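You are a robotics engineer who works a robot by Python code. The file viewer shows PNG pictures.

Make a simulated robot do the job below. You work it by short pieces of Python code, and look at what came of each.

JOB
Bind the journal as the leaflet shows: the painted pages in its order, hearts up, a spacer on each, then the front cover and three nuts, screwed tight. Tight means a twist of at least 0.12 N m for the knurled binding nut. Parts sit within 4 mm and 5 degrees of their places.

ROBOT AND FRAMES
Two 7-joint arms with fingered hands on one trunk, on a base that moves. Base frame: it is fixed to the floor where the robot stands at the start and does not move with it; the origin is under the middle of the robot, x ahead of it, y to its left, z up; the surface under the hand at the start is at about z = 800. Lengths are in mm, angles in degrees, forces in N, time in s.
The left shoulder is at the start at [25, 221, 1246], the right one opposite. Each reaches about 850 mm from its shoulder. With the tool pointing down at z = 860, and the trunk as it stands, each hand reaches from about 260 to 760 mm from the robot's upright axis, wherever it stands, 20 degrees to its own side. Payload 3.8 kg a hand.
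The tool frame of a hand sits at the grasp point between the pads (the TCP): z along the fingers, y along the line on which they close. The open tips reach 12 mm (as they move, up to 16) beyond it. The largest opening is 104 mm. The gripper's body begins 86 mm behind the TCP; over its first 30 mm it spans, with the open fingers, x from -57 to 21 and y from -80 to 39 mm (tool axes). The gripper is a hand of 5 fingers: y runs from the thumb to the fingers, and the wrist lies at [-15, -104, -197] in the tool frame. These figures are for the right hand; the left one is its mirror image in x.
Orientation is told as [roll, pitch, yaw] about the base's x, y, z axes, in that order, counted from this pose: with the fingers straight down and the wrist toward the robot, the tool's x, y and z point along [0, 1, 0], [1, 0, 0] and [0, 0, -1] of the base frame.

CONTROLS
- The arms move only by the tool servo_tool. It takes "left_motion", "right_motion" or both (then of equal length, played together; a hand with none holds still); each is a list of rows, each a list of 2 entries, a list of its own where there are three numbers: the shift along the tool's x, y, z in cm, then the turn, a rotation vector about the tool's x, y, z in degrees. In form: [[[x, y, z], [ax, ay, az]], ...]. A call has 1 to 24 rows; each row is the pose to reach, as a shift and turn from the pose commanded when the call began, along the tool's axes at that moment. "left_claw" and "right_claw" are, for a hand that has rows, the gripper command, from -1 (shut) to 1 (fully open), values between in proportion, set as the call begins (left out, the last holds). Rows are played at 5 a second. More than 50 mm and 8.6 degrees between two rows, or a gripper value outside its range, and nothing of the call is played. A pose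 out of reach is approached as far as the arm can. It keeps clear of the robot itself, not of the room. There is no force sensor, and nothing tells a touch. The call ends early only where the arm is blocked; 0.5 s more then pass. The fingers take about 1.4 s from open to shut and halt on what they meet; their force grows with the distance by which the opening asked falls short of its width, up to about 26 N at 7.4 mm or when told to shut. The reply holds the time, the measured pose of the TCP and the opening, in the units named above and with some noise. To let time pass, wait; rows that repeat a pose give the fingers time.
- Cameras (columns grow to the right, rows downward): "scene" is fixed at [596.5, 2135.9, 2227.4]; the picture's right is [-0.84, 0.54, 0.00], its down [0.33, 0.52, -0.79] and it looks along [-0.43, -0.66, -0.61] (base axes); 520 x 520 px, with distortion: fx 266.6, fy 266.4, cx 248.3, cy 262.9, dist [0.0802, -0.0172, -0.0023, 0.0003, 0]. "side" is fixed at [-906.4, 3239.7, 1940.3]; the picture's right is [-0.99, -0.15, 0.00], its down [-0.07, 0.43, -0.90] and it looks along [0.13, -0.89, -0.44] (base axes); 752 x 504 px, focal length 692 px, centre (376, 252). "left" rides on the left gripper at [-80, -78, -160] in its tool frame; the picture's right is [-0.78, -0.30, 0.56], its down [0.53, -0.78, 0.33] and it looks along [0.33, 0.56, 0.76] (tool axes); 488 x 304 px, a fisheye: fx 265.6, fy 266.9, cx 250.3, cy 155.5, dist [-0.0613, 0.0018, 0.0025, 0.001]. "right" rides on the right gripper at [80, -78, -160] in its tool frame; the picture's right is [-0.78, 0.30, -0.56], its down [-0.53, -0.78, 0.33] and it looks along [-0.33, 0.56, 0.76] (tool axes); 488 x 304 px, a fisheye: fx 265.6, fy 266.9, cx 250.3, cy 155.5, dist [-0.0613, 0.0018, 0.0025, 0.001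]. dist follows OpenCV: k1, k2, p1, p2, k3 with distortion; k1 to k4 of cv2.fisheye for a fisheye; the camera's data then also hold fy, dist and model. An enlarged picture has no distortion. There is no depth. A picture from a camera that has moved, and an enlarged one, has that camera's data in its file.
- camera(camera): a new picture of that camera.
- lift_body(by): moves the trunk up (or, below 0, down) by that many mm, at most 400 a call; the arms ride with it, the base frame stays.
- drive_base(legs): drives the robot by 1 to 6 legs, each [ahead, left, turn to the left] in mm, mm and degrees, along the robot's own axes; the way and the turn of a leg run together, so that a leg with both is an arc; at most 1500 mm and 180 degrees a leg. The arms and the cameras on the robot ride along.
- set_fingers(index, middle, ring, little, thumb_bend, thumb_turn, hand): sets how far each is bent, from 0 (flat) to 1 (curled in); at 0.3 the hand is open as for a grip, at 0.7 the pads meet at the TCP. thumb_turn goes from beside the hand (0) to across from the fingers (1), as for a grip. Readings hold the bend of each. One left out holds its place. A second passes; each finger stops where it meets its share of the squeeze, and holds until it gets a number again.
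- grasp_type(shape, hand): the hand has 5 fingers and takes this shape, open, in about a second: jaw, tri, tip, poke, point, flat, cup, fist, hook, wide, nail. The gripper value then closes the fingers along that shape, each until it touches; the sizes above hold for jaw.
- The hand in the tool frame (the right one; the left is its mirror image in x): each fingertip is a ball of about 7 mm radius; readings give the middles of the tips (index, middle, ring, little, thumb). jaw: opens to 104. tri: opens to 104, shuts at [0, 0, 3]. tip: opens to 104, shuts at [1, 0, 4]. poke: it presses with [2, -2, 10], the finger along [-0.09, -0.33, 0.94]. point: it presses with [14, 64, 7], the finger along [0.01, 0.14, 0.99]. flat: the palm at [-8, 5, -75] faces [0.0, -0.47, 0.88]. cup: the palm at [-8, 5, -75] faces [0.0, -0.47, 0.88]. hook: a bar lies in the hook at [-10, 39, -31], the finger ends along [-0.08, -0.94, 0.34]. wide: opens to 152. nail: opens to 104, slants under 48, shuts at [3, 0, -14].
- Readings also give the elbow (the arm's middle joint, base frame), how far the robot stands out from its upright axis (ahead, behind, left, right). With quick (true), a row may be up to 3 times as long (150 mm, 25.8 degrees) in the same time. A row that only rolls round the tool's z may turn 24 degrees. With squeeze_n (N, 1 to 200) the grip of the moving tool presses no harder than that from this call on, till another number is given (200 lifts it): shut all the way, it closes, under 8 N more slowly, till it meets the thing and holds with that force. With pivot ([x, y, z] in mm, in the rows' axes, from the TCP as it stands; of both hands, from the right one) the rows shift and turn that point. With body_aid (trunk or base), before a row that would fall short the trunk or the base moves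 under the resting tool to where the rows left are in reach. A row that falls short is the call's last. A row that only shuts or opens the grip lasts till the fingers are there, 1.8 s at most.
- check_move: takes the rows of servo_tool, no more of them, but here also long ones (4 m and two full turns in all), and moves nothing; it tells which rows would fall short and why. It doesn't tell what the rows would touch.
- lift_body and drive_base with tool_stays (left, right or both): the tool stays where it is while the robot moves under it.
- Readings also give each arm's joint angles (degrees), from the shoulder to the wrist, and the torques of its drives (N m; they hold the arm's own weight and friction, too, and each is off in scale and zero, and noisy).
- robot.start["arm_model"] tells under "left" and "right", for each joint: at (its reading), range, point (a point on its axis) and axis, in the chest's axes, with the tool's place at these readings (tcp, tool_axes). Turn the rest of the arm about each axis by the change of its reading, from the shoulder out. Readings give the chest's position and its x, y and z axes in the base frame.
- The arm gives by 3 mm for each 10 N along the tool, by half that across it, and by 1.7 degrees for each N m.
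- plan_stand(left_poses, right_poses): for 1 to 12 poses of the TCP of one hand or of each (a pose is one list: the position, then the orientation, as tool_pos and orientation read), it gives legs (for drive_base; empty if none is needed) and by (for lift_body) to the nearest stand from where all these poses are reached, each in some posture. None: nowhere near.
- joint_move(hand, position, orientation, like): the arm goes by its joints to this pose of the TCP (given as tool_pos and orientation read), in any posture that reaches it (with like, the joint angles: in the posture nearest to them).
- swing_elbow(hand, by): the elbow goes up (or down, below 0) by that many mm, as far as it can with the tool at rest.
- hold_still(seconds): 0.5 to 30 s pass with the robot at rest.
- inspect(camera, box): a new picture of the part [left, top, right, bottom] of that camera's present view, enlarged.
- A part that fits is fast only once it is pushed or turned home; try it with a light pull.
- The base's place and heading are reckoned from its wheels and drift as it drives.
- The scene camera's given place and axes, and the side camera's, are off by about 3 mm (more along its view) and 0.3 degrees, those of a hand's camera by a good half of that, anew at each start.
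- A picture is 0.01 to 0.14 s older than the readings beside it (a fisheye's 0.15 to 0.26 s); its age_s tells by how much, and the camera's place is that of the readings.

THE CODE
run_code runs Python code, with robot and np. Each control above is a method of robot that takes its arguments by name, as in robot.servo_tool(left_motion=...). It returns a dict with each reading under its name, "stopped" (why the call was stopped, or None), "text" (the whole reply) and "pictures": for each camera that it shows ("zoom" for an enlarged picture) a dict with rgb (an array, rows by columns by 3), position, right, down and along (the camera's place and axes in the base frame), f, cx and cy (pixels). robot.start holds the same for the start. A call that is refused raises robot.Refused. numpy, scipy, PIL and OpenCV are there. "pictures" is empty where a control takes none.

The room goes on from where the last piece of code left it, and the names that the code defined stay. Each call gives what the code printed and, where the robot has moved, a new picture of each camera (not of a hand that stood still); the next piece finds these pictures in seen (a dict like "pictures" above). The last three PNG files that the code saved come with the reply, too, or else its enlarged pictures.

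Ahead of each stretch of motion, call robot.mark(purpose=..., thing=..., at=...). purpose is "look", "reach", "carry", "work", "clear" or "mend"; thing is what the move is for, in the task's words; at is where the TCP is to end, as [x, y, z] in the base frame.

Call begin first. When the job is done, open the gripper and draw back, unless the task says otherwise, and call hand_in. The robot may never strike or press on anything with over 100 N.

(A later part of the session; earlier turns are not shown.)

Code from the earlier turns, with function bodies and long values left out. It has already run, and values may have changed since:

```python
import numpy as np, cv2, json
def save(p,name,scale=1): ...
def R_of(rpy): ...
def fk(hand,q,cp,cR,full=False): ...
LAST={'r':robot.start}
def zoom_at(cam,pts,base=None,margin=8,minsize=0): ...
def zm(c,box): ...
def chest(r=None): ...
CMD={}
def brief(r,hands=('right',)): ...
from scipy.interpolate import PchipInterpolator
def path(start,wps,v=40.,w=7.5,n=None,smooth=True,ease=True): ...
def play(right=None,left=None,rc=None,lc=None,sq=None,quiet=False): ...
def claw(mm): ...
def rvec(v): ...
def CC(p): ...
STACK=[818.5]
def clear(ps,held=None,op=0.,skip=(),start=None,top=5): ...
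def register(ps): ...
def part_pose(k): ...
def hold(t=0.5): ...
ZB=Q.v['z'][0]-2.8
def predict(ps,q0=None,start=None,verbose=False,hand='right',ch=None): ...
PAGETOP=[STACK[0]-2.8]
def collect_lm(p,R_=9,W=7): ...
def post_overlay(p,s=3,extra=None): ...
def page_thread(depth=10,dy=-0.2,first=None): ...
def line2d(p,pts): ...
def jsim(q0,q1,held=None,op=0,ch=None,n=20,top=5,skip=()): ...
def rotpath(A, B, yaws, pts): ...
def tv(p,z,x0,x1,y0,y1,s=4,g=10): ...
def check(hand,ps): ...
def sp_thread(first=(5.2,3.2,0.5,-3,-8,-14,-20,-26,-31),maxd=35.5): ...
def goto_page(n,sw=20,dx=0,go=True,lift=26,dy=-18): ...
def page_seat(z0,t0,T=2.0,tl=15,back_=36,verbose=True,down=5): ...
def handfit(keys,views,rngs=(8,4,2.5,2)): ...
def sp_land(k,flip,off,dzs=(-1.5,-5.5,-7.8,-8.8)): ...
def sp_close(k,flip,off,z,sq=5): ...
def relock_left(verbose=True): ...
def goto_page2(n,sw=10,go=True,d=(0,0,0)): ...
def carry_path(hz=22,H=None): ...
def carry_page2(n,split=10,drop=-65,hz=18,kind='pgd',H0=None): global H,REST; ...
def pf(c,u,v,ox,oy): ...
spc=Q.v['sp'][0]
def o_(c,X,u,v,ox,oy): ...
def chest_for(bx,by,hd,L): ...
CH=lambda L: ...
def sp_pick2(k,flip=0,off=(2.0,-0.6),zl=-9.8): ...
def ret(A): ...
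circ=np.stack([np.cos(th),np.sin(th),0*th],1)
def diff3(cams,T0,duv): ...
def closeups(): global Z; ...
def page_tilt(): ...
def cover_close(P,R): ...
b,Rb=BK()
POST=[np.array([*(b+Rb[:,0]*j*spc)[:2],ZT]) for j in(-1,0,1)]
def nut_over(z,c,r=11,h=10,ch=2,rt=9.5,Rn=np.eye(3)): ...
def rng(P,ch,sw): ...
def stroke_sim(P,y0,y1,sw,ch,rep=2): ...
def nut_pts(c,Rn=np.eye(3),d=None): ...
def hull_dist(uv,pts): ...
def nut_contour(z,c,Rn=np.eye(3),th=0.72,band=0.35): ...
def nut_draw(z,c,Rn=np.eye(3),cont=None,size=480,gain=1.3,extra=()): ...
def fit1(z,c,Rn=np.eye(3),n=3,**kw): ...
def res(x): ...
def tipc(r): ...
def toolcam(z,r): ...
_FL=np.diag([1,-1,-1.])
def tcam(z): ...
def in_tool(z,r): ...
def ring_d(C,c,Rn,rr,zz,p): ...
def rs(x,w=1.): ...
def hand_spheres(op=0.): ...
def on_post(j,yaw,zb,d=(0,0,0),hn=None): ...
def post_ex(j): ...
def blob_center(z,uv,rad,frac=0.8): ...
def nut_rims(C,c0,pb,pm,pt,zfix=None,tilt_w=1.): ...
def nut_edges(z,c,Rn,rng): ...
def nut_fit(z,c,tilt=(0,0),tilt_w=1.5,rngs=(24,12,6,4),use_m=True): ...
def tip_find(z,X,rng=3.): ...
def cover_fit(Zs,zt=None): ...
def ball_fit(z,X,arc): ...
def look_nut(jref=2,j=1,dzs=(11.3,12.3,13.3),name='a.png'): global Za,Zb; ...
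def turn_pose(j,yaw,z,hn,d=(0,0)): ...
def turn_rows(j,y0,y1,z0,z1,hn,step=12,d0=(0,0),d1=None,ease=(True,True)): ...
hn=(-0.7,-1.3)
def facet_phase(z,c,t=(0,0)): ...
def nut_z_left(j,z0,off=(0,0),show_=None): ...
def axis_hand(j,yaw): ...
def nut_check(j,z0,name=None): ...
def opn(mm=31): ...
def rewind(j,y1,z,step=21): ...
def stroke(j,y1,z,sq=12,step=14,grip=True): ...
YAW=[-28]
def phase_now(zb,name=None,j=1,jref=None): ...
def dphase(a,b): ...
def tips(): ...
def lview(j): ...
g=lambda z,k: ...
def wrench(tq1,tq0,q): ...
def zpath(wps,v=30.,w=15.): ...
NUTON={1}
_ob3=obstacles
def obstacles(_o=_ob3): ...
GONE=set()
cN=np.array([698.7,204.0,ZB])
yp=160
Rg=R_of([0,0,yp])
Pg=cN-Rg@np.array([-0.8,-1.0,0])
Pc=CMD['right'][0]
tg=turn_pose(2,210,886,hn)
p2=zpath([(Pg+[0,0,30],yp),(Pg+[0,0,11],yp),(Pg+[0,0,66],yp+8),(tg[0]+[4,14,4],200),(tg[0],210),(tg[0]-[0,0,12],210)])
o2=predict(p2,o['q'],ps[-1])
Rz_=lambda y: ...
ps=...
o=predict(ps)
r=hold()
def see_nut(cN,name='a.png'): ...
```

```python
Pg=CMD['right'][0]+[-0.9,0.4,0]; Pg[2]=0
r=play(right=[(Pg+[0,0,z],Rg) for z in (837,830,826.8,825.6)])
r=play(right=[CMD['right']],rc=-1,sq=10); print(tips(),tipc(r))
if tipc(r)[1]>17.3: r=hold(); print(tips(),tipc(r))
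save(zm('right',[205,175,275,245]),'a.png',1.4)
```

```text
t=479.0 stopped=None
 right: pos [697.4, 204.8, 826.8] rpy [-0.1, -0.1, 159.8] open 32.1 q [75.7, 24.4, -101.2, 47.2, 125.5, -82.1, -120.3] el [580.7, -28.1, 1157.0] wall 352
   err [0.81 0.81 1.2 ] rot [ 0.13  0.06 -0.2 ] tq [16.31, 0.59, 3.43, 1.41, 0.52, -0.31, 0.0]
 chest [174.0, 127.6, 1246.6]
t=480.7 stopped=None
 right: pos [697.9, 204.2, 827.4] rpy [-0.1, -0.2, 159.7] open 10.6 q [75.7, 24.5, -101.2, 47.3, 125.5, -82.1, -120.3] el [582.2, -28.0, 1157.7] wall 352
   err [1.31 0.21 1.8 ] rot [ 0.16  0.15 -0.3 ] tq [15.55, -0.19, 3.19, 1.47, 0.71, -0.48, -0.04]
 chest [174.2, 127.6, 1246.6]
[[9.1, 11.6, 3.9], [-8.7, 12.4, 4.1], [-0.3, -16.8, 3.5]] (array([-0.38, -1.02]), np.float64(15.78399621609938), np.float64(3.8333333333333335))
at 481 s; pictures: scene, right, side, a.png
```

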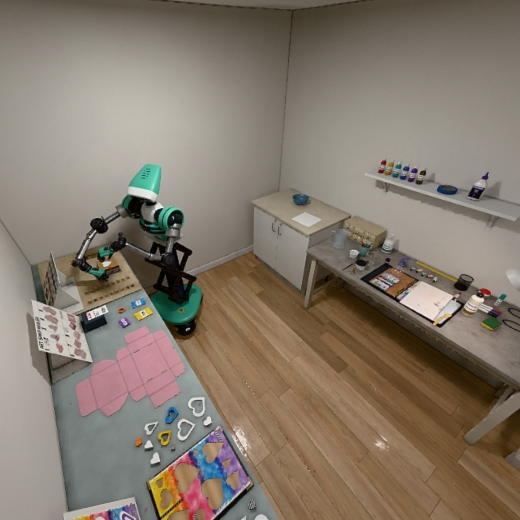

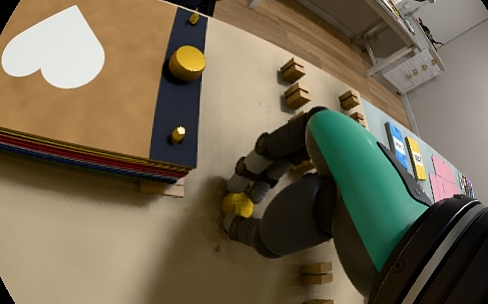

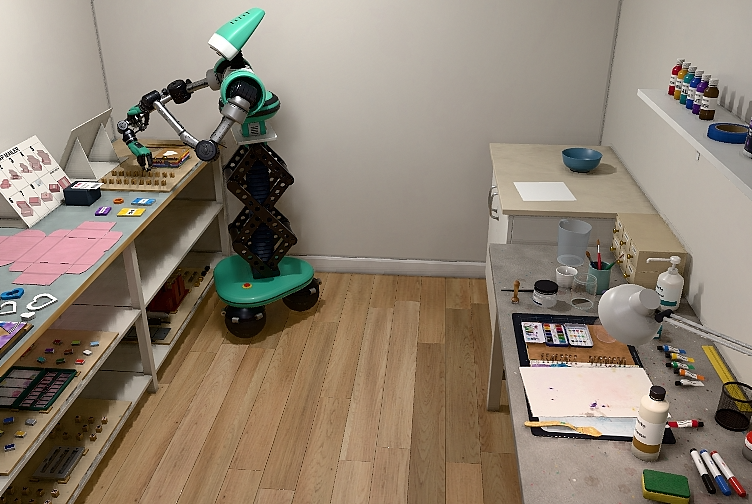

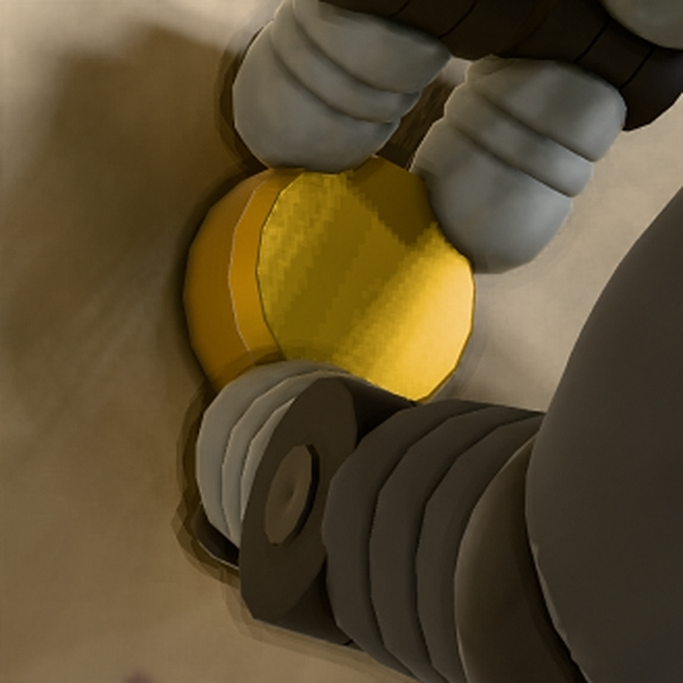

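```python
GONE.add('N1'); hn=(-0.7,-1.2); HN=np.array([-0.6,-1.1,12.6]); npts=nut_pts(HN,_FL)[::4]
tg=turn_pose(2,210,888.0,hn)
ps=[(Pg+[0,0,825.6+dz],Rg) for dz in (8,17)]
ps+=path(ps[-1],[(Pg+[-1,-2,872],Rz_(175)),((Pg+tg[0])/2*[1,1,0]+[0,0,891],Rz_(195)),tg],v=16,w=7,ease=True); print(len(ps))
clear(ps[2:],npts,op=15,start=ps[1]); predict(ps)
robot.mark(purpose='carry',thing='binding nut',at=[*map(float,tg[0]-[0,0,11])])
r=play(right=ps); r=hold(); brief(r); print(tips(),tipc(r)); YAW[0]=210
Za=zm('right',[210,183,265,238]); register([Za]); Pm=np.array(r['right_tool_pos']); Rm=R_of(r['right_orientation'])
save(nut_draw(Za,Pm+Rm@HN,Rm@_FL,size=900,extra=post_ex(2)),'a.png',1)
```

```text
11
clear: part-post1 10@8.0, hand-post1 12@9.0, part-stack 15@9.0, part-spine 15@9.0, hand-stack 16@9.0
predict: margin 15 (joint 6, row 11) wall 321 elbow z min 1161 max step 4 end [  86   31 -108   69  112 -100 -149] [ 595  -59 1206]
t=483.4 stopped=None
 right: pos [675.0, 137.1, 887.7] rpy [-0.1, -0.2, -149.9] open 10.7 q [86.8, 31.4, -108.2, 69.0, 112.5, -99.8, -148.9] el [594.8, -57.2, 1207.7] wall 322
   err [-0.48  0.66 -0.3 ] rot [-0.01  0.22  0.1 ] tq [17.16, 0.08, 5.09, 0.67, 0.55, -0.79, -0.02]
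 chest [173.6, 130.2, 1245.5]
t=483.9 stopped=None
 right: pos [675.0, 136.9, 887.7] rpy [0.0, -0.3, -150.0] open 10.7 q [86.7, 31.3, -108.1, 68.9, 112.5, -99.9, -148.9] el [594.8, -57.2, 1207.7] wall 322
   err [-0.48  0.46 -0.3 ] rot [-0.15  0.26 -0.  ] tq [16.78, -0.44, 4.89, 1.17, 0.52, -0.8, -0.01]
 chest [173.6, 130.0, 1245.5]
[[9.1, 11.6, 3.9], [-9.1, 13.1, 4.0], [0.2, -16.0, 3.1]] (array([-1.05, -0.36]), np.float64(15.687019287988646), np.float64(3.6666666666666665))
at 484 s; pictures: scene, right, side, a.png
```

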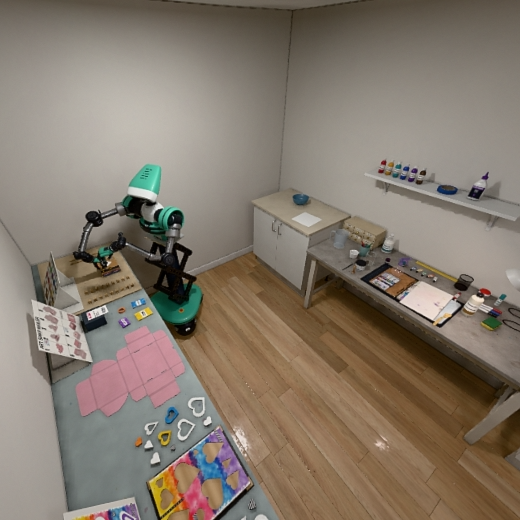

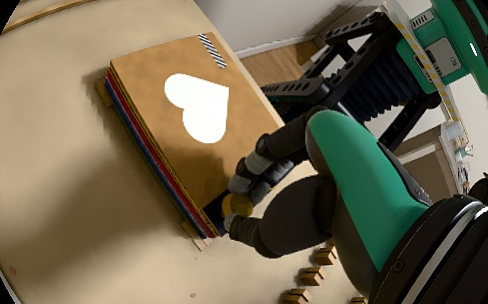

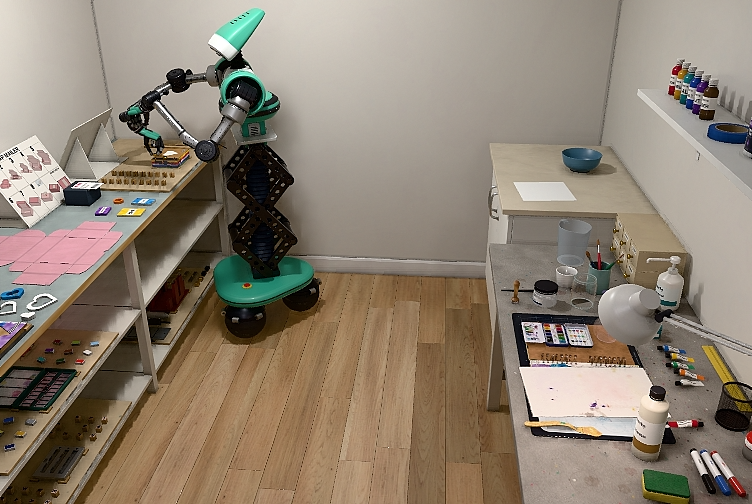

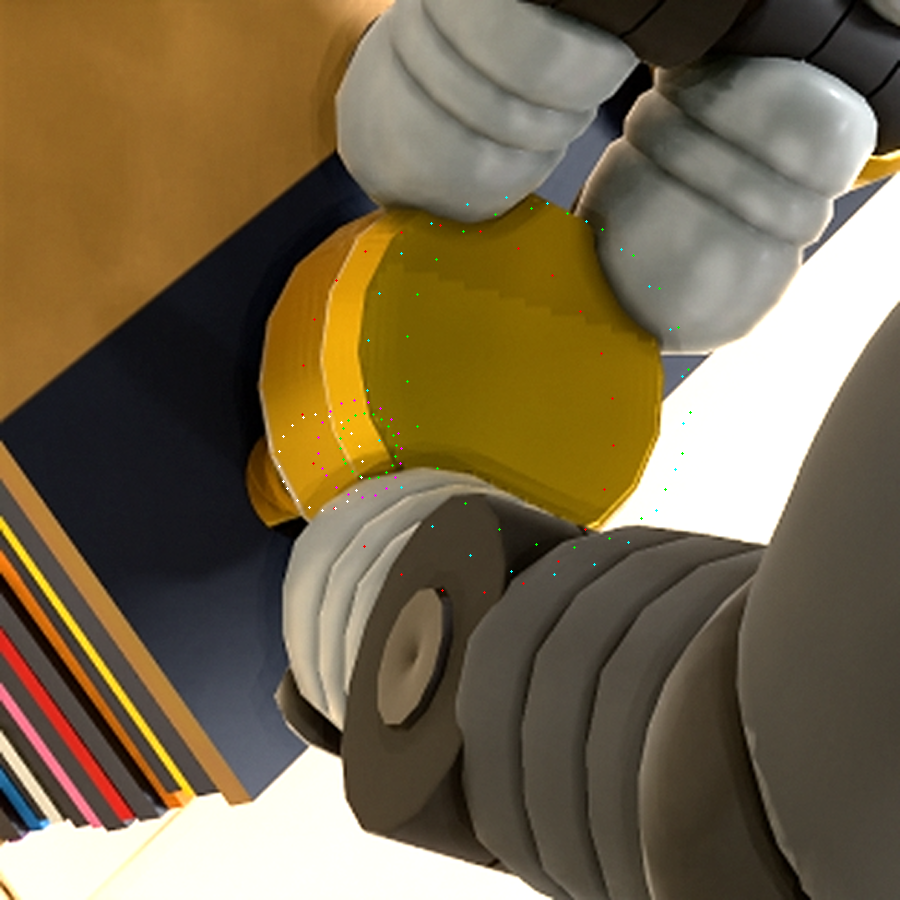

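```python
Zc2=[zm('right',[90,15,260,185]),zm('right',[130,110,280,260])]
for z in Zc2: z['sid']=Za['sid']
d=cover_fit(Zc2); Pcov,Rcov=part_pose('cov'); hole=Pcov+Rcov[:,0]*spc; print('hole',hole-[*POST[2][:2],860])
Pcam=Za['position']-Rm@[80,-78,-160]; print('TCP by camera',Pcam,'reading',Pm)
Tm=hole[:2]-[1.0,0.1]
for dz in (12,13,14):
    c,t,E,n=nut_fit(Za,[*(Pcam+Rm@[0.6,-1.2,dz])[:2],Pcam[2]-dz],rngs=(36,24,12,6,4)); print(dz,c,t,n,len(E),'post-nut',Tm-c[:2],'tool',Rm.T@(c-Pcam))
Tp=np.array([*Tm,hole[2]])
save(nut_draw(Za,c,rvec([*t,0]),size=900,extra=[(Tp+2.95*circ,(255,255,255)),(Tp+2.95*circ-[0,0,3],(255,0,255)),(hole+3.65*circ,(0,255,0))]),'a.png',1)
```

```text
cover [ 2.35  0.87 -0.01] [-0.04  0.07 -0.51] [(84, 87), (33, 55)]
hole [ 2.38  0.42 -0.07]
TCP by camera [676.43 136.16 887.11] reading [675.  136.9 887.7]
12 [677.31 136.11 875.11] [ 0.13 -0.06] 61 82 post-nut [1.69 1.96] tool [ 0.49 -0.8  12.  ]
13 [676.63 136.18 874.11] [0.07 0.18] 54 81 post-nut [2.36 1.89] tool [ 0.09 -0.25 13.  ]
14 [676.   136.25 873.11] [-0.07  0.34] 56 70 post-nut [2.99 1.82] tool [-0.29  0.25 14.  ]
at 484 s; pictures: a.png
```

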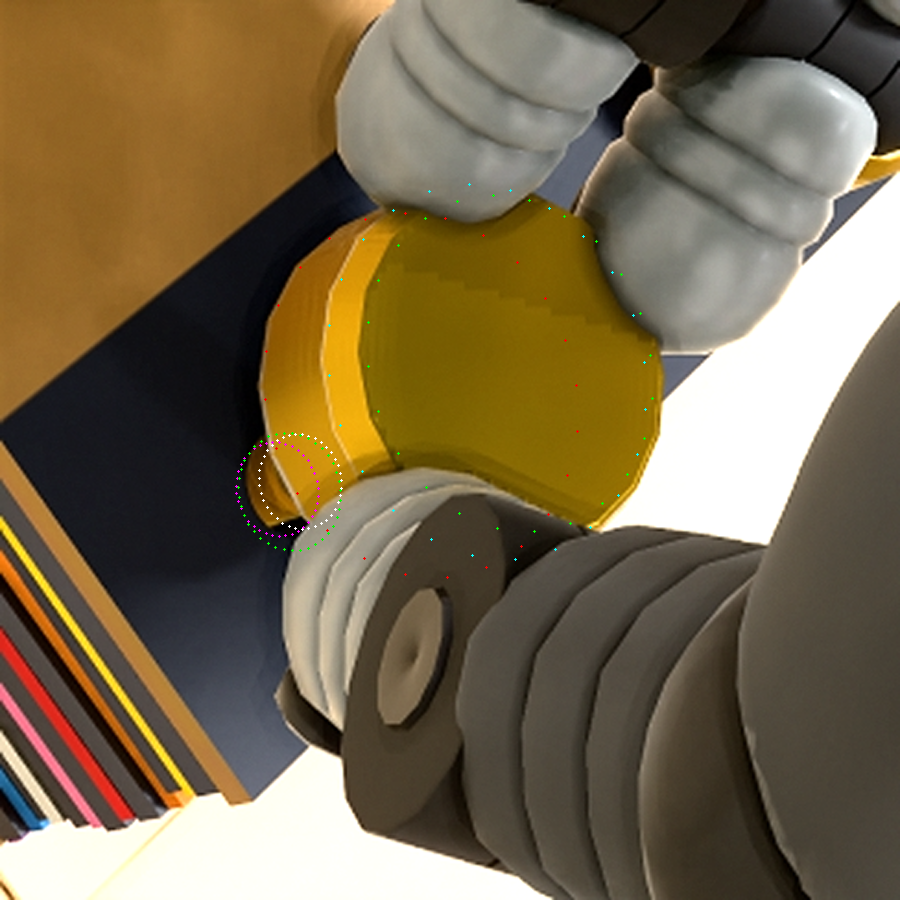

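```python
Pn=CMD['right'][0]+[1.2,1.0,0]; Pn[2]=0; Rc=CMD['right'][1]
r=play(right=[(Pn+[0,0,z],Rc) for z in(885,882,880,878.5,877.2,876.0)],quiet=True); r=hold(); brief(r); print(tips(),tipc(r))
Za=zm('right',[210,183,265,238]); Zc2=[zm('right',[90,15,260,185]),zm('right',[130,110,280,260])]; register([Za]+Zc2)
Pm=np.array(r['right_tool_pos']); Rm=R_of(r['right_orientation']); Pcam=Za['position']-Rm@[80,-78,-160]; print('TCP by camera',Pcam,'reading',Pm)
d=cover_fit(Zc2); Pcov,Rcov=part_pose('cov'); hole=Pcov+Rcov[:,0]*spc; Tm=hole[:2]-[1.45,0.85]
for dz in (11,12,13,14):
    c,t,E,n=nut_fit(Za,[*(Pcam+Rm@[0.6,-1.2,dz])[:2],Pcam[2]-dz],rngs=(36,24,12,6,4)); print(dz,c,'over cover',round(c[2]-hole[2],1),t,n,len(E),'post-nut',Tm-c[:2],'tool',Rm.T@(c-Pcam))
save(nut_draw(Za,c,rvec([*t,0]),size=900),'a.png',1)
```

```text
t=485.8 stopped=None
 right: pos [677.0, 137.7, 877.4] rpy [0.0, -0.3, -150.0] open 10.6 q [85.5, 30.3, -108.1, 67.0, 111.9, -99.4, -149.7] el [597.6, -55.1, 1201.0] wall 324
   err [0.32 0.26 1.4 ] rot [-0.15  0.26 -0.  ] tq [15.86, 0.1, 4.6, 0.82, 0.24, -0.32, -0.09]
 chest [173.1, 129.9, 1245.5]
[[9.1, 11.6, 3.9], [-9.1, 13.1, 4.0], [0.2, -16.0, 3.1]] (array([-1.05, -0.36]), np.float64(15.687019287988646), np.float64(3.6666666666666665))
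TCP by camera [675.93 137.56 876.71] reading [677.  137.7 877.4]
cover [ 1.6   0.32 -0.58] [-0.02  0.08 -0.39] [(62, 86), (39, 47)]
11 [676.93 136.94 865.71] over cover 6.4 [-0.32 -0.47] 72 83 post-nut [ 0.86 -0.05] tool [ 1.04 -0.61 11.  ]
12 [676.23 137.07 864.71] over cover 5.4 [-0.11 -0.21] 58 82 post-nut [ 1.56 -0.18] tool [ 0.58 -0.07 12.  ]
13 [675.59 137.14 863.71] over cover 4.4 [-0.37  0.  ] 54 80 post-nut [ 2.2  -0.26] tool [ 0.2   0.43 13.  ]
14 [675.   137.19 862.71] over cover 3.4 [-0.59 -0.11] 52 68 post-nut [ 2.79 -0.31] tool [-0.14  0.92 14.  ]
at 486 s; pictures: scene, right, side, a.png
```

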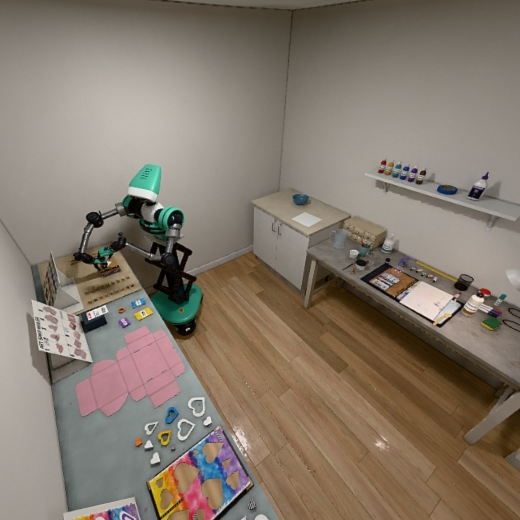

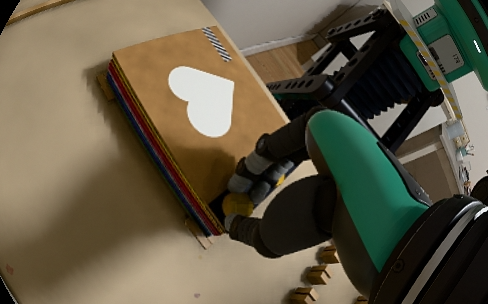

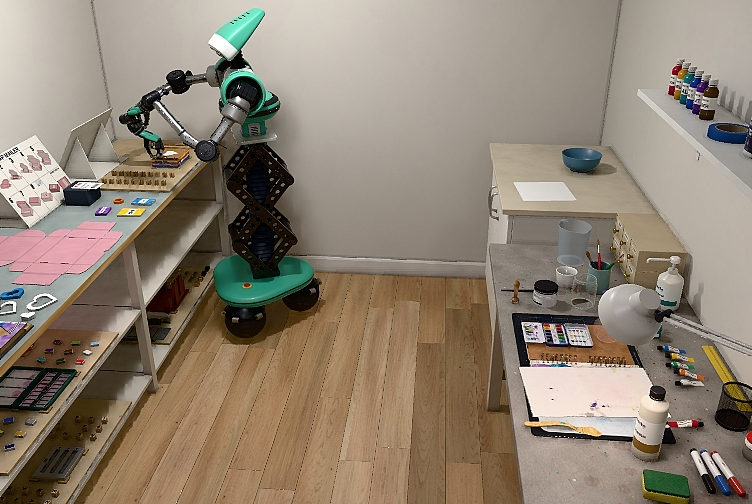

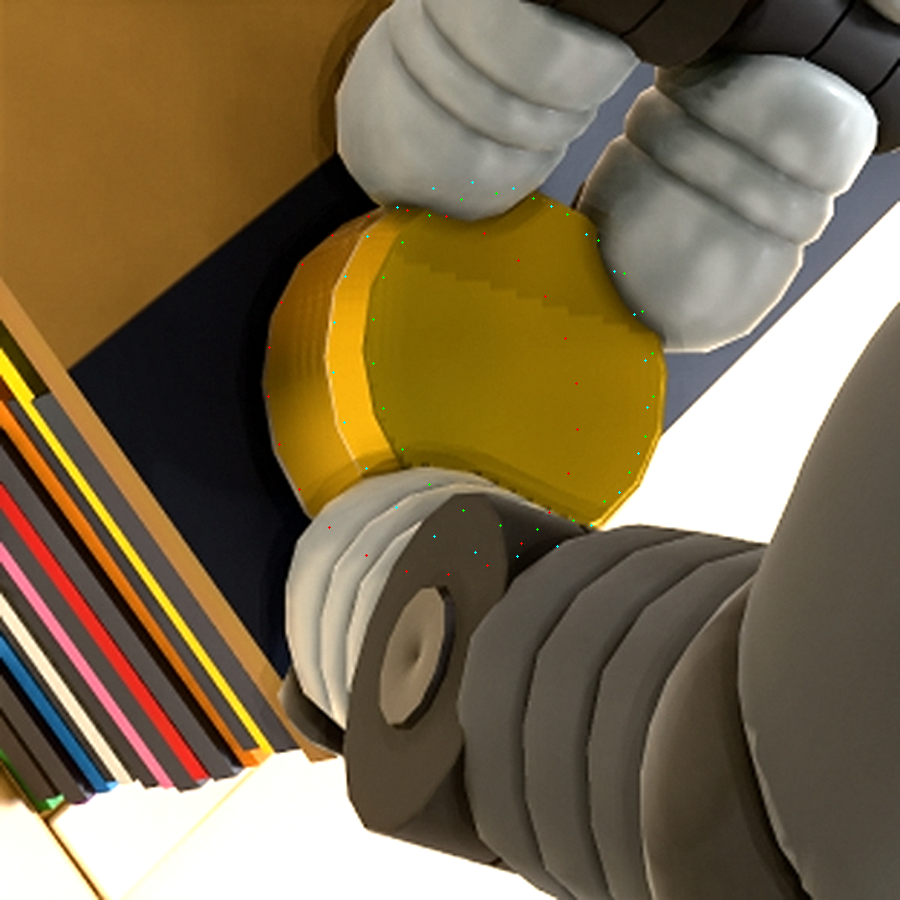

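```python
robot.mark(purpose='work',thing='binding nut',at=[*map(float,POST[2][:2]),872.])
ps=turn_rows(2,210,-40,876.0,875.8,hn,step=13,d0=(0.8,0.8),d1=(0.3,0)); print(ps[0][0]-CMD['right'][0]); predict(ps)
clear(ps,op=15,skip=('post1',))
r=play(right=ps); YAW[0]=-40; r=hold(); print(tips(),tipc(r))
look_nut(jref=0,j=2,dzs=(12,13,14)); 
try: zb,zl_,c=nut_z_left(2,864.5,show_='b.png')
except Exception as e: print('left hidden',e)
```

```text
[-0.54 -0.14 -0.  ]
predict: margin 13 (joint 6, row 21) wall 150 elbow z min 1165 max step 33 end [  74   43  -97  108   44 -102  134] [ 578 -122 1165]
clear: hand-stack 4@21.0, hand-spine 4@21.0, hand-nut1 13@5.8, hand-post0 20@4.0, hand-lefthand 27@20.2
t=490.4 stopped=None
 right: pos [678.7, 138.5, 876.0] rpy [0.3, 0.0, -39.8] open 10.7 q [72.6, 43.5, -95.4, 108.1, 42.5, -102.1, 133.3] el [577.6, -122.8, 1161.4] wall 258
   err [-0.09 -0.51  0.2 ] rot [ 0.23 -0.19  0.2 ] tq [11.94, -0.05, 4.81, 2.44, -0.29, -0.1, 0.02]
 chest [174.2, 129.7, 1245.6]
[[9.6, 10.6, 3.9], [-8.7, 11.8, 4.5], [-0.3, -15.8, 3.6]] (array([-0.33, -0.73]), np.float64(15.068434833120527), np.float64(4.0))
ref tip [0.9 0.9 0. ] 9.2 cam [ 670.   249.8 1036.9] [  80.08  -77.92 -160.9 ]
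12 [679.01 139.14 864.  ] tilt [0.4  0.53] 51 79 post-nut [-0.49 -0.49  2.83] tool [ 0.83 -0.16 12.  ]
13 [679.18 138.51 863.  ] tilt [0.33 0.3 ] 43 76 post-nut [-0.66  0.13  3.83] tool [ 0.46  0.37 13.  ]
14 [679.35 137.91 862.  ] tilt [0.36 0.25] 48 67 post-nut [-0.83  0.74  4.83] tool [ 0.1   0.89 14.  ]
left: nut 2 bottom z 859.69 side 0.76 n 7/29
at 491 s; pictures: scene, right, side, a.png, b.png
```

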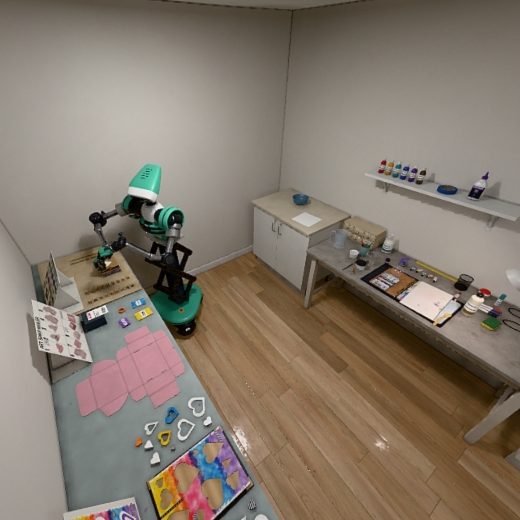

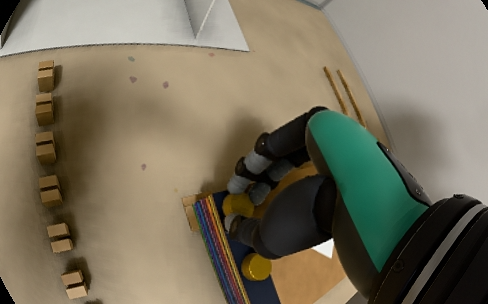

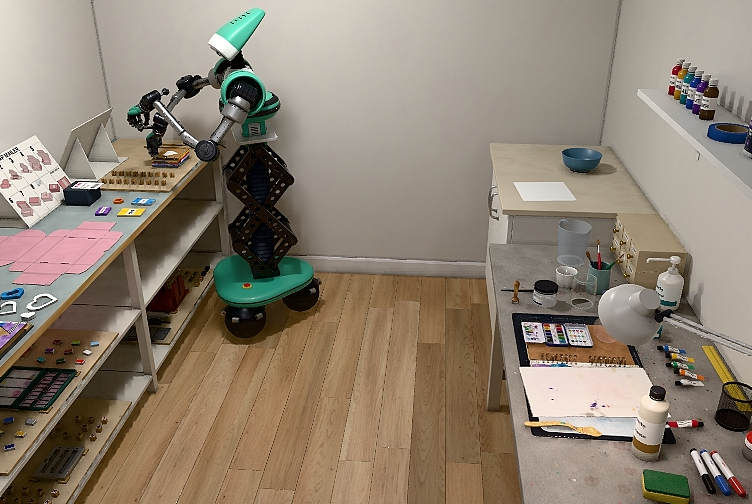

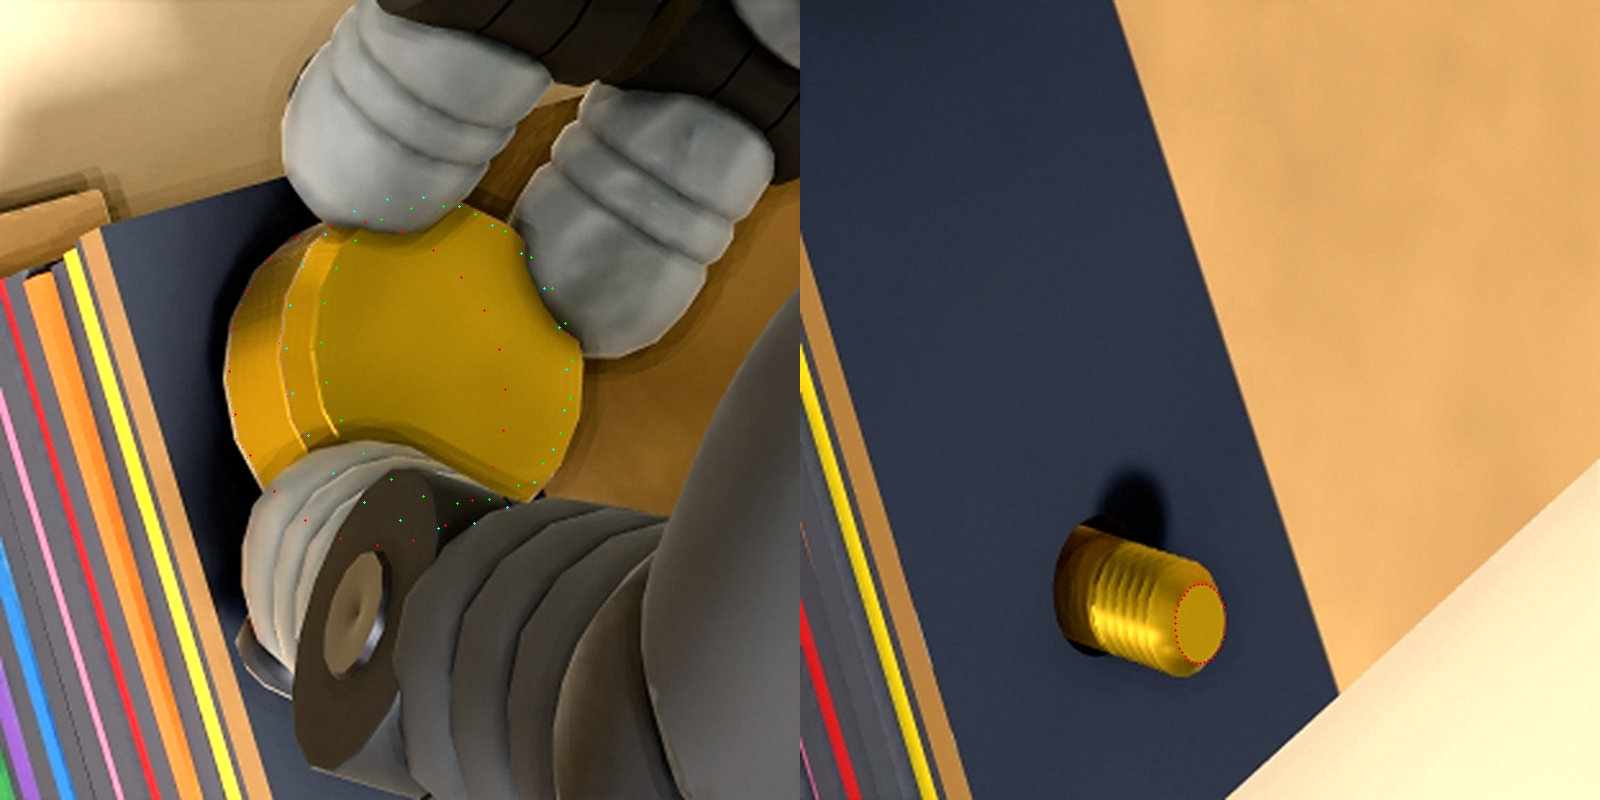

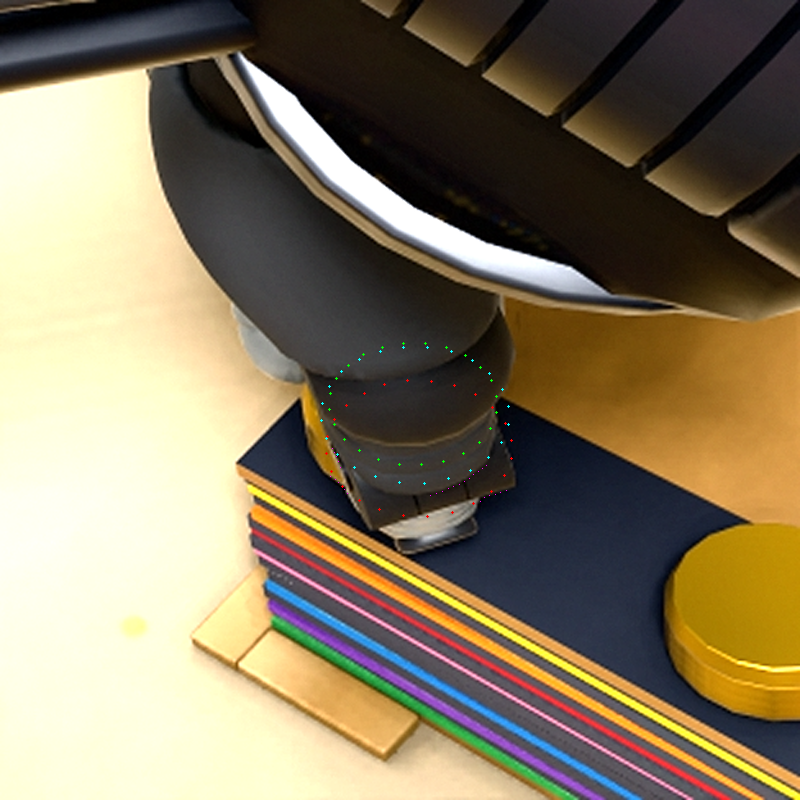

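```python
def nut_gap(j,z0,name=None):
    """bottom height of nut j from the right camera, against the seated middle nut"""
    r=LAST['r']; Pm=np.array(r['right_tool_pos']); Rm=R_of(r['right_orientation'])
    Za=zm('right',[215,182,268,235]); base=robot.camera(camera='right')['pictures']['right']; Zb=zoom_at('right',np.array([[*POST[1][:2],865.]]),base,27); register([Za,Zb]); best=None
    for dz in(0,1,2):
        o=nut_fit(Za,[*(Pm+Rm@[0,-1,0])[:2],z0+dz],rngs=(36,24,12,6,4))
        if best is None or o[3]>best[3]: best=o
    c2,t,E,n=best; ph=facet_phase(Za,c2,t); cm,tm,Em,nm=nut_fit(Zb,[*POST[1][:2],860.],rngs=(48,36,24,12,6,4))
    Tm=cm+Rb[:,0]*spc*(j-1); d=c2-CC(Za)['position']; d/=-d[2]; e=Tm[:2]-c2[:2]; k=e@d[:2]/(d[:2]@d[:2])
    print(f'   nut bottom z {c2[2]-k:.2f} side {np.linalg.norm(e-k*d[:2]):.2f} tilt {t} fit {n}/{len(E)} ref {nm}/{len(Em)} phase {ph[0]}')
    if name: save(np.hstack([nut_draw(Za,c2,rvec([*t,0]),size=700),nut_draw(Zb,cm,rvec([*tm,0]),size=700)]),name,1)
    return c2[2]-k,ph[0]
def resisted(r):
    c,R_,zz=tipc(r); e=np.array(r['right_tool_pos'])-CMD['right'][0]; return c[0]<-3.8 or np.hypot(e[0],e[1])>3.2
ps=turn_rows(2,-40,215,873,873,hn,step=21); clear(ps,op=31,skip=('post1',),start=turn_pose(2,-40,873,hn)); predict(ps)
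opn(); zb,ph=nut_gap(2,863.3)
for z in (874.2,873.6,873.0,872.4):
    rewind(2,215,z+.2); r=stroke(2,-43,z-.3,sq=14); res=resisted(r); opn(); zb,ph=nut_gap(2,zb-.7,'a.png')
    if res: print('resisted'); break
```

```text
clear: hand-stack 2@0.2, hand-spine 2@1.2, hand-nut1 5@10.5, hand-post0 12@10.8, hand-lefthand 30@0.5
predict: margin 17 (joint 6, row 14) wall 150 elbow z min 1166 max step 49 end [  87   29 -112   68  112  -98 -153] [ 595  -48 1206]
   nut bottom z 863.71 side 0.61 tilt [0.89 0.84] fit 101/126 ref 57/88 phase 7.5
grip [-2.33 -2.14] 17.9 3.7 err [0.21 0.01 0.3 ] tq7 -0.07
end  [-1.81 -1.49] 15.6 3.4 err [1.33 1.06 1.  ] rot [ 0.22 -0.2   0.1 ] tq [14.19, 1.18, 6.42, 2.81, -0.73, -0.39, 0.02] q [  70.   43.  -93.  107.   42. -104.  135.] t 501.8
   nut bottom z 862.81 side 0.61 tilt [1.01 0.92] fit 100/126 ref 56/83 phase 13.0
grip [-3.38 -3.09] 18.1 4.0 err [-0.89 -1.09 -0.2 ] tq7 -0.02
end  [-1.45 -2.38] 15.9 4.0 err [-0.17 -0.24  0.2 ] rot [ 0.29 -0.13  0.2 ] tq [13.82, 0.44, 6.45, 2.84, -0.71, -0.41, 0.03] q [  69.   43.  -91.  106.   41. -104.  134.] t 512.6
   nut bottom z 862.14 side 0.40 tilt [1.13 0.68] fit 101/127 ref 58/84 phase 18.5
grip [-2.65 -1.81] 16.0 3.9 err [ 1.31 -0.59 -2.6 ] tq7 -0.08
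end  [-2.03 -1.27] 15.1 3.6 err [ 0.23 -0.04  0.7 ] rot [ 0.59 -0.55  0.  ] tq [13.88, -0.46, 6.19, 2.98, -0.7, -0.09, 0.1] q [  70.   43.  -93.  106.   42. -104.  135.] t 523.8
   nut bottom z 861.32 side 0.24 tilt [1.37 0.47] fit 99/127 ref 57/76 phase 8.0
grip [-1.07 -2.91] 16.4 2.8 err [-0.59 -0.09 -0.8 ] tq7 -0.1
end  [-2.6  -2.51] 16.2 3.0 err [ 0.33 -0.04  2.  ] rot [ 0.23 -0.63  0.1 ] tq [13.25, -0.11, 6.05, 3.17, -0.62, 0.04, 0.1] q [  68.   42.  -90.  106.   40. -105.  134.] t 534.6
   nut bottom z 860.49 side 0.12 tilt [1.45 0.38] fit 116/125 ref 58/80 phase 19.0
at 536 s; pictures: scene, right, side, a.png
```

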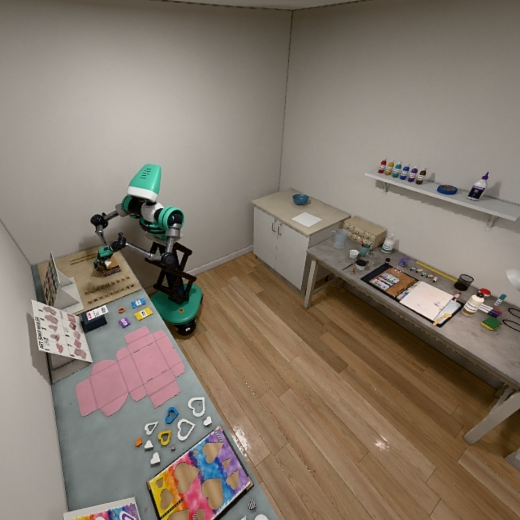

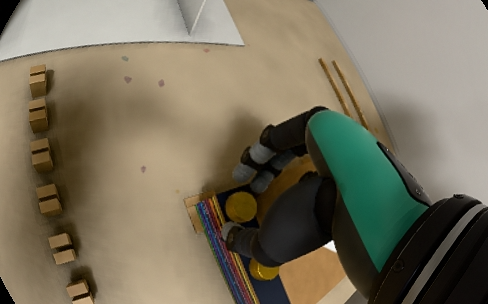

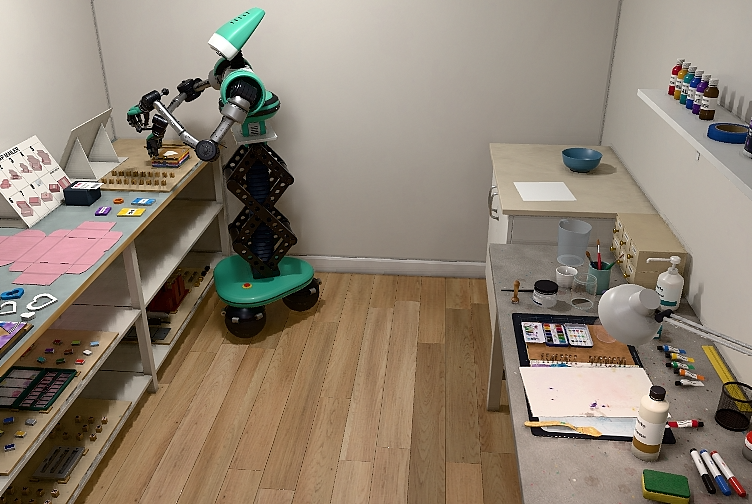

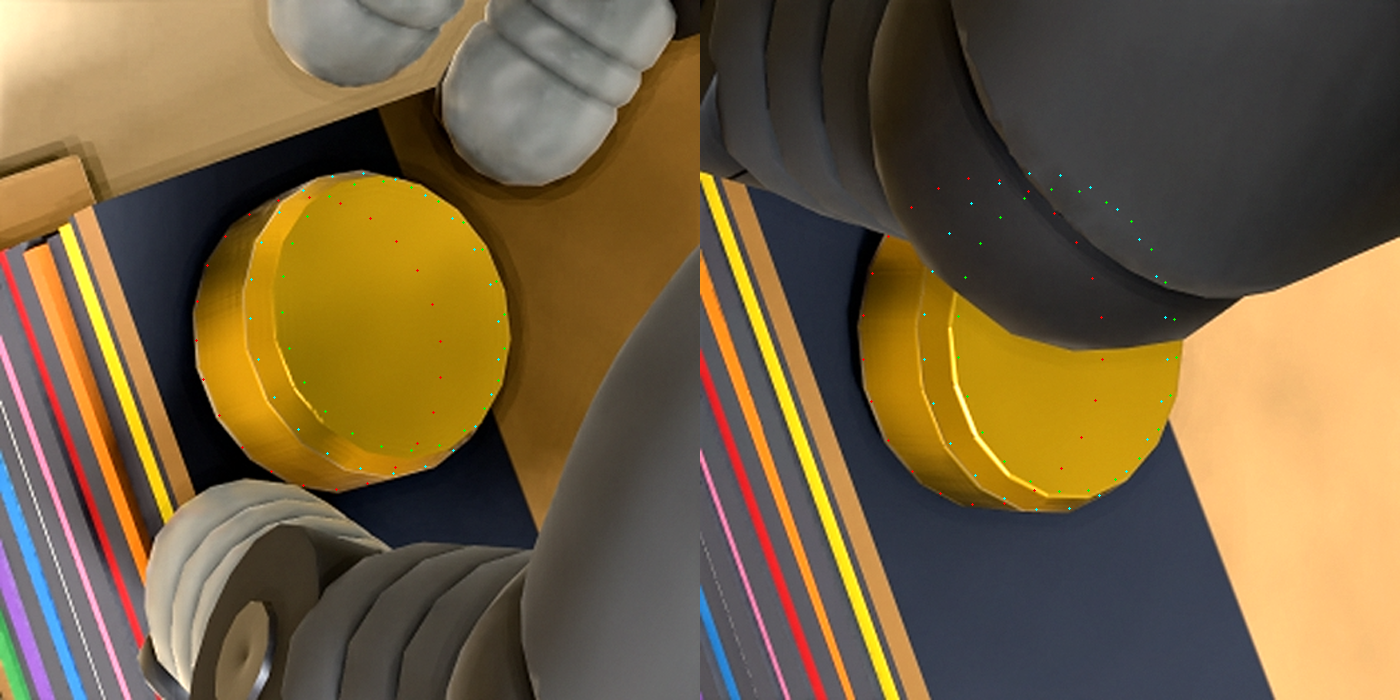

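```python
rewind(2,215,872.4); r=stroke(2,100,872.0,sq=22); print(tips())
while not resisted(r) and YAW[0]>-15:
    r=stroke(2,YAW[0]-33.75,871.8,grip=False,step=11); print(YAW,tips())
tq_load=r['right_joint torques']; RA=zm('right',[215,182,268,235]); save(RA,'a.png',1.4)
```

```text
grip [-3.2  -2.51] 17.1 3.8 err [ 0.11 -0.59  0.2 ] tq7 -0.08
end  [-1.82 -1.33] 15.0 3.5 err [ 0.01 -0.49  1.5 ] rot [-0.02  0.1  -0.3 ] tq [12.05, 1.19, 5.2, 1.86, 0.2, 0.36, -0.07] q [  84.   63. -107.   99.  116.  -40.  -58.] t 543.4
[[9.0, 9.0, 3.8], [-10.3, 11.0, 4.5], [-0.1, -16.2, 2.1]]
end  [-1.59 -1.78] 15.1 3.4 err [ 2.08 -0.44  1.4 ] rot [ 0.31 -0.03 -0.15] tq [9.39, -0.4, 4.28, 3.48, 0.23, 0.41, 0.02] q [  89.   68. -116.  112.   67.  -27.   14.] t 544.8
[66.25] [[9.0, 9.0, 3.8], [-7.8, 12.0, 3.9], [0.8, -16.7, 2.6]]
end  [-2.41 -1.61] 14.8 2.7 err [0.24 0.17 1.7 ] rot [ 0.19 -0.11  0.2 ] tq [10.1, 1.02, 5.03, 2.53, -0.25, 0.13, 0.0] q [  77.   66. -105.  120.   31.  -50.   71.] t 546.4
[32.5] [[9.7, 6.9, 3.1], [-11.6, 10.0, 2.5], [-1.7, -16.4, 2.5]]
end  [-6.67 -3.08] 13.9 2.8 err [2.82 4.7  5.7 ] rot [ 0.49 -0.61  0.55] tq [5.57, 4.31, 0.25, 1.04, 1.11, -1.81, -0.31] q [  75.   56. -101.  119.   29.  -78.  104.] t 547.9
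[-1.25] [[6.6, 1.0, 2.4], [-6.8, 10.8, 4.0], [5.0, -10.6, 2.0]]
at 548 s; pictures: scene, right, side, a.png
```

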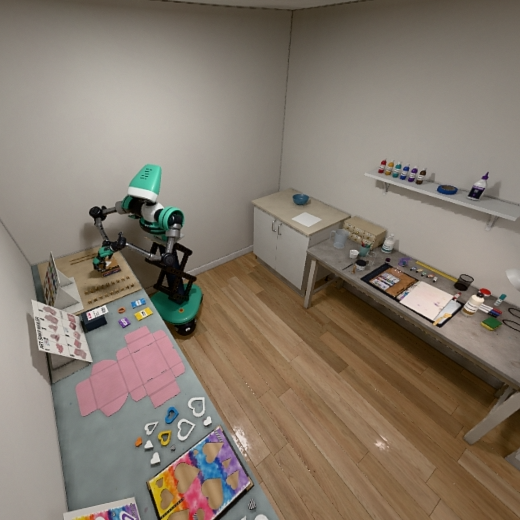

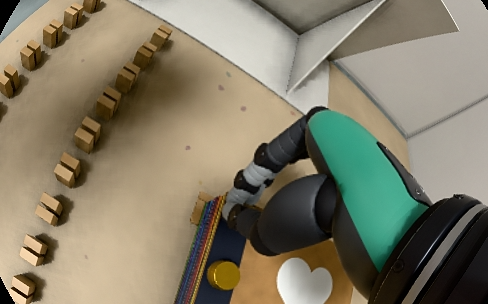

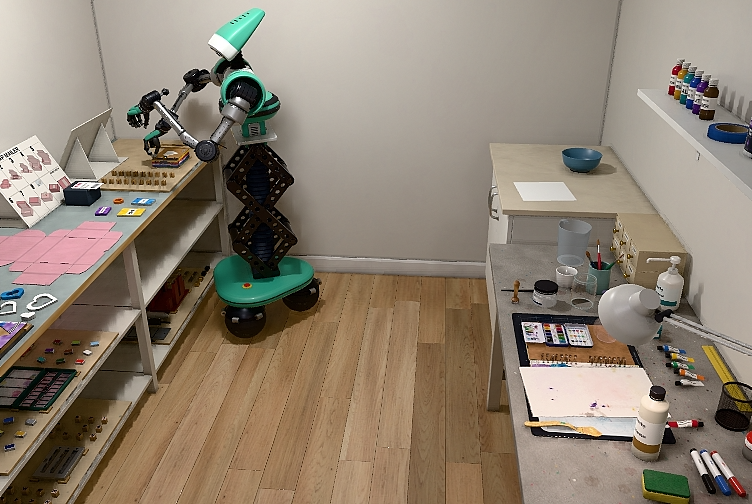

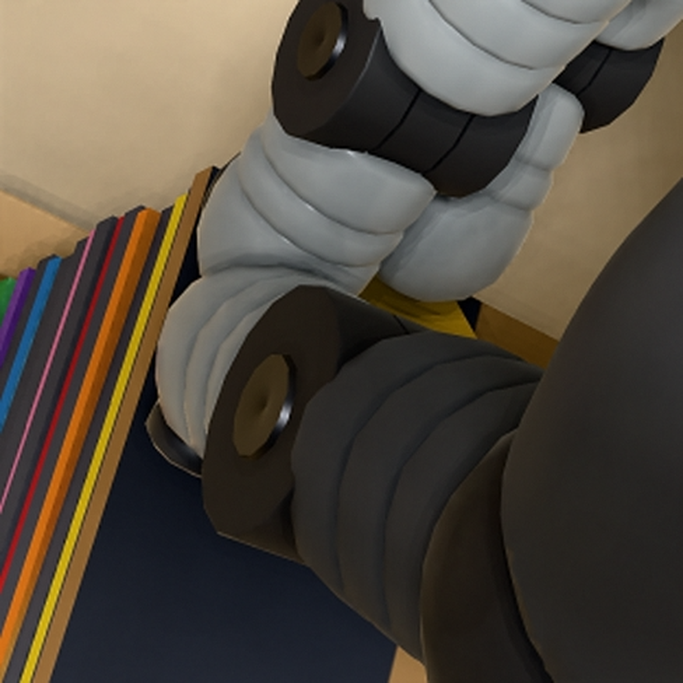

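```python
robot.mark(purpose='mend',thing='binding nut',at=[*map(float,CMD['right'][0]+[0,0,8])])
Pc,Rc=CMD['right']
r=play(right=[(Pc+[0,0,5],Rc),(Pc+[0,0,8],Rc),(Pc+[0,0,8],Rc)],rc=claw(33)); r=hold(); brief(r); print(tips())
zb,ph=nut_gap(2,860.0,'a.png'); save(zm('left',[345,140,445,240]),'b.png',1.8)
```

```text
t=549.0 stopped=None
 right: pos [678.0, 138.8, 878.5] rpy [-0.1, -0.1, -1.5] open 33.4 q [75.1, 56.5, -100.7, 119.7, 30.1, -79.2, 103.4] el [560.3, -185.4, 1180.1] wall 196
   err [ 0.12 -1.1  -1.3 ] rot [-0.1  -0.1  -0.25] tq [12.46, 1.01, 5.42, 2.73, -0.56, -0.23, -0.08]
 chest [174.3, 130.4, 1246.1]
t=549.5 stopped=None
 right: pos [677.9, 139.5, 880.4] rpy [-0.1, -0.1, -1.4] open 33.3 q [75.2, 56.5, -100.6, 119.7, 30.2, -79.2, 103.3] el [561.0, -186.8, 1182.0] wall 195
   err [ 0.02 -0.4   0.6 ] rot [-0.1  -0.1  -0.15] tq [11.88, 1.88, 5.51, 3.54, -0.63, -0.24, -0.05]
 chest [174.3, 130.4, 1246.1]
[[9.5, 22.8, 3.8], [-8.9, 24.1, 3.7], [0.2, -24.8, 2.1]]
   nut bottom z 860.86 side 0.34 tilt [ 0.23 -0.43] fit 74/117 ref 54/95 phase 0.0
at 549 s; pictures: scene, right, side, a.png, b.png
```

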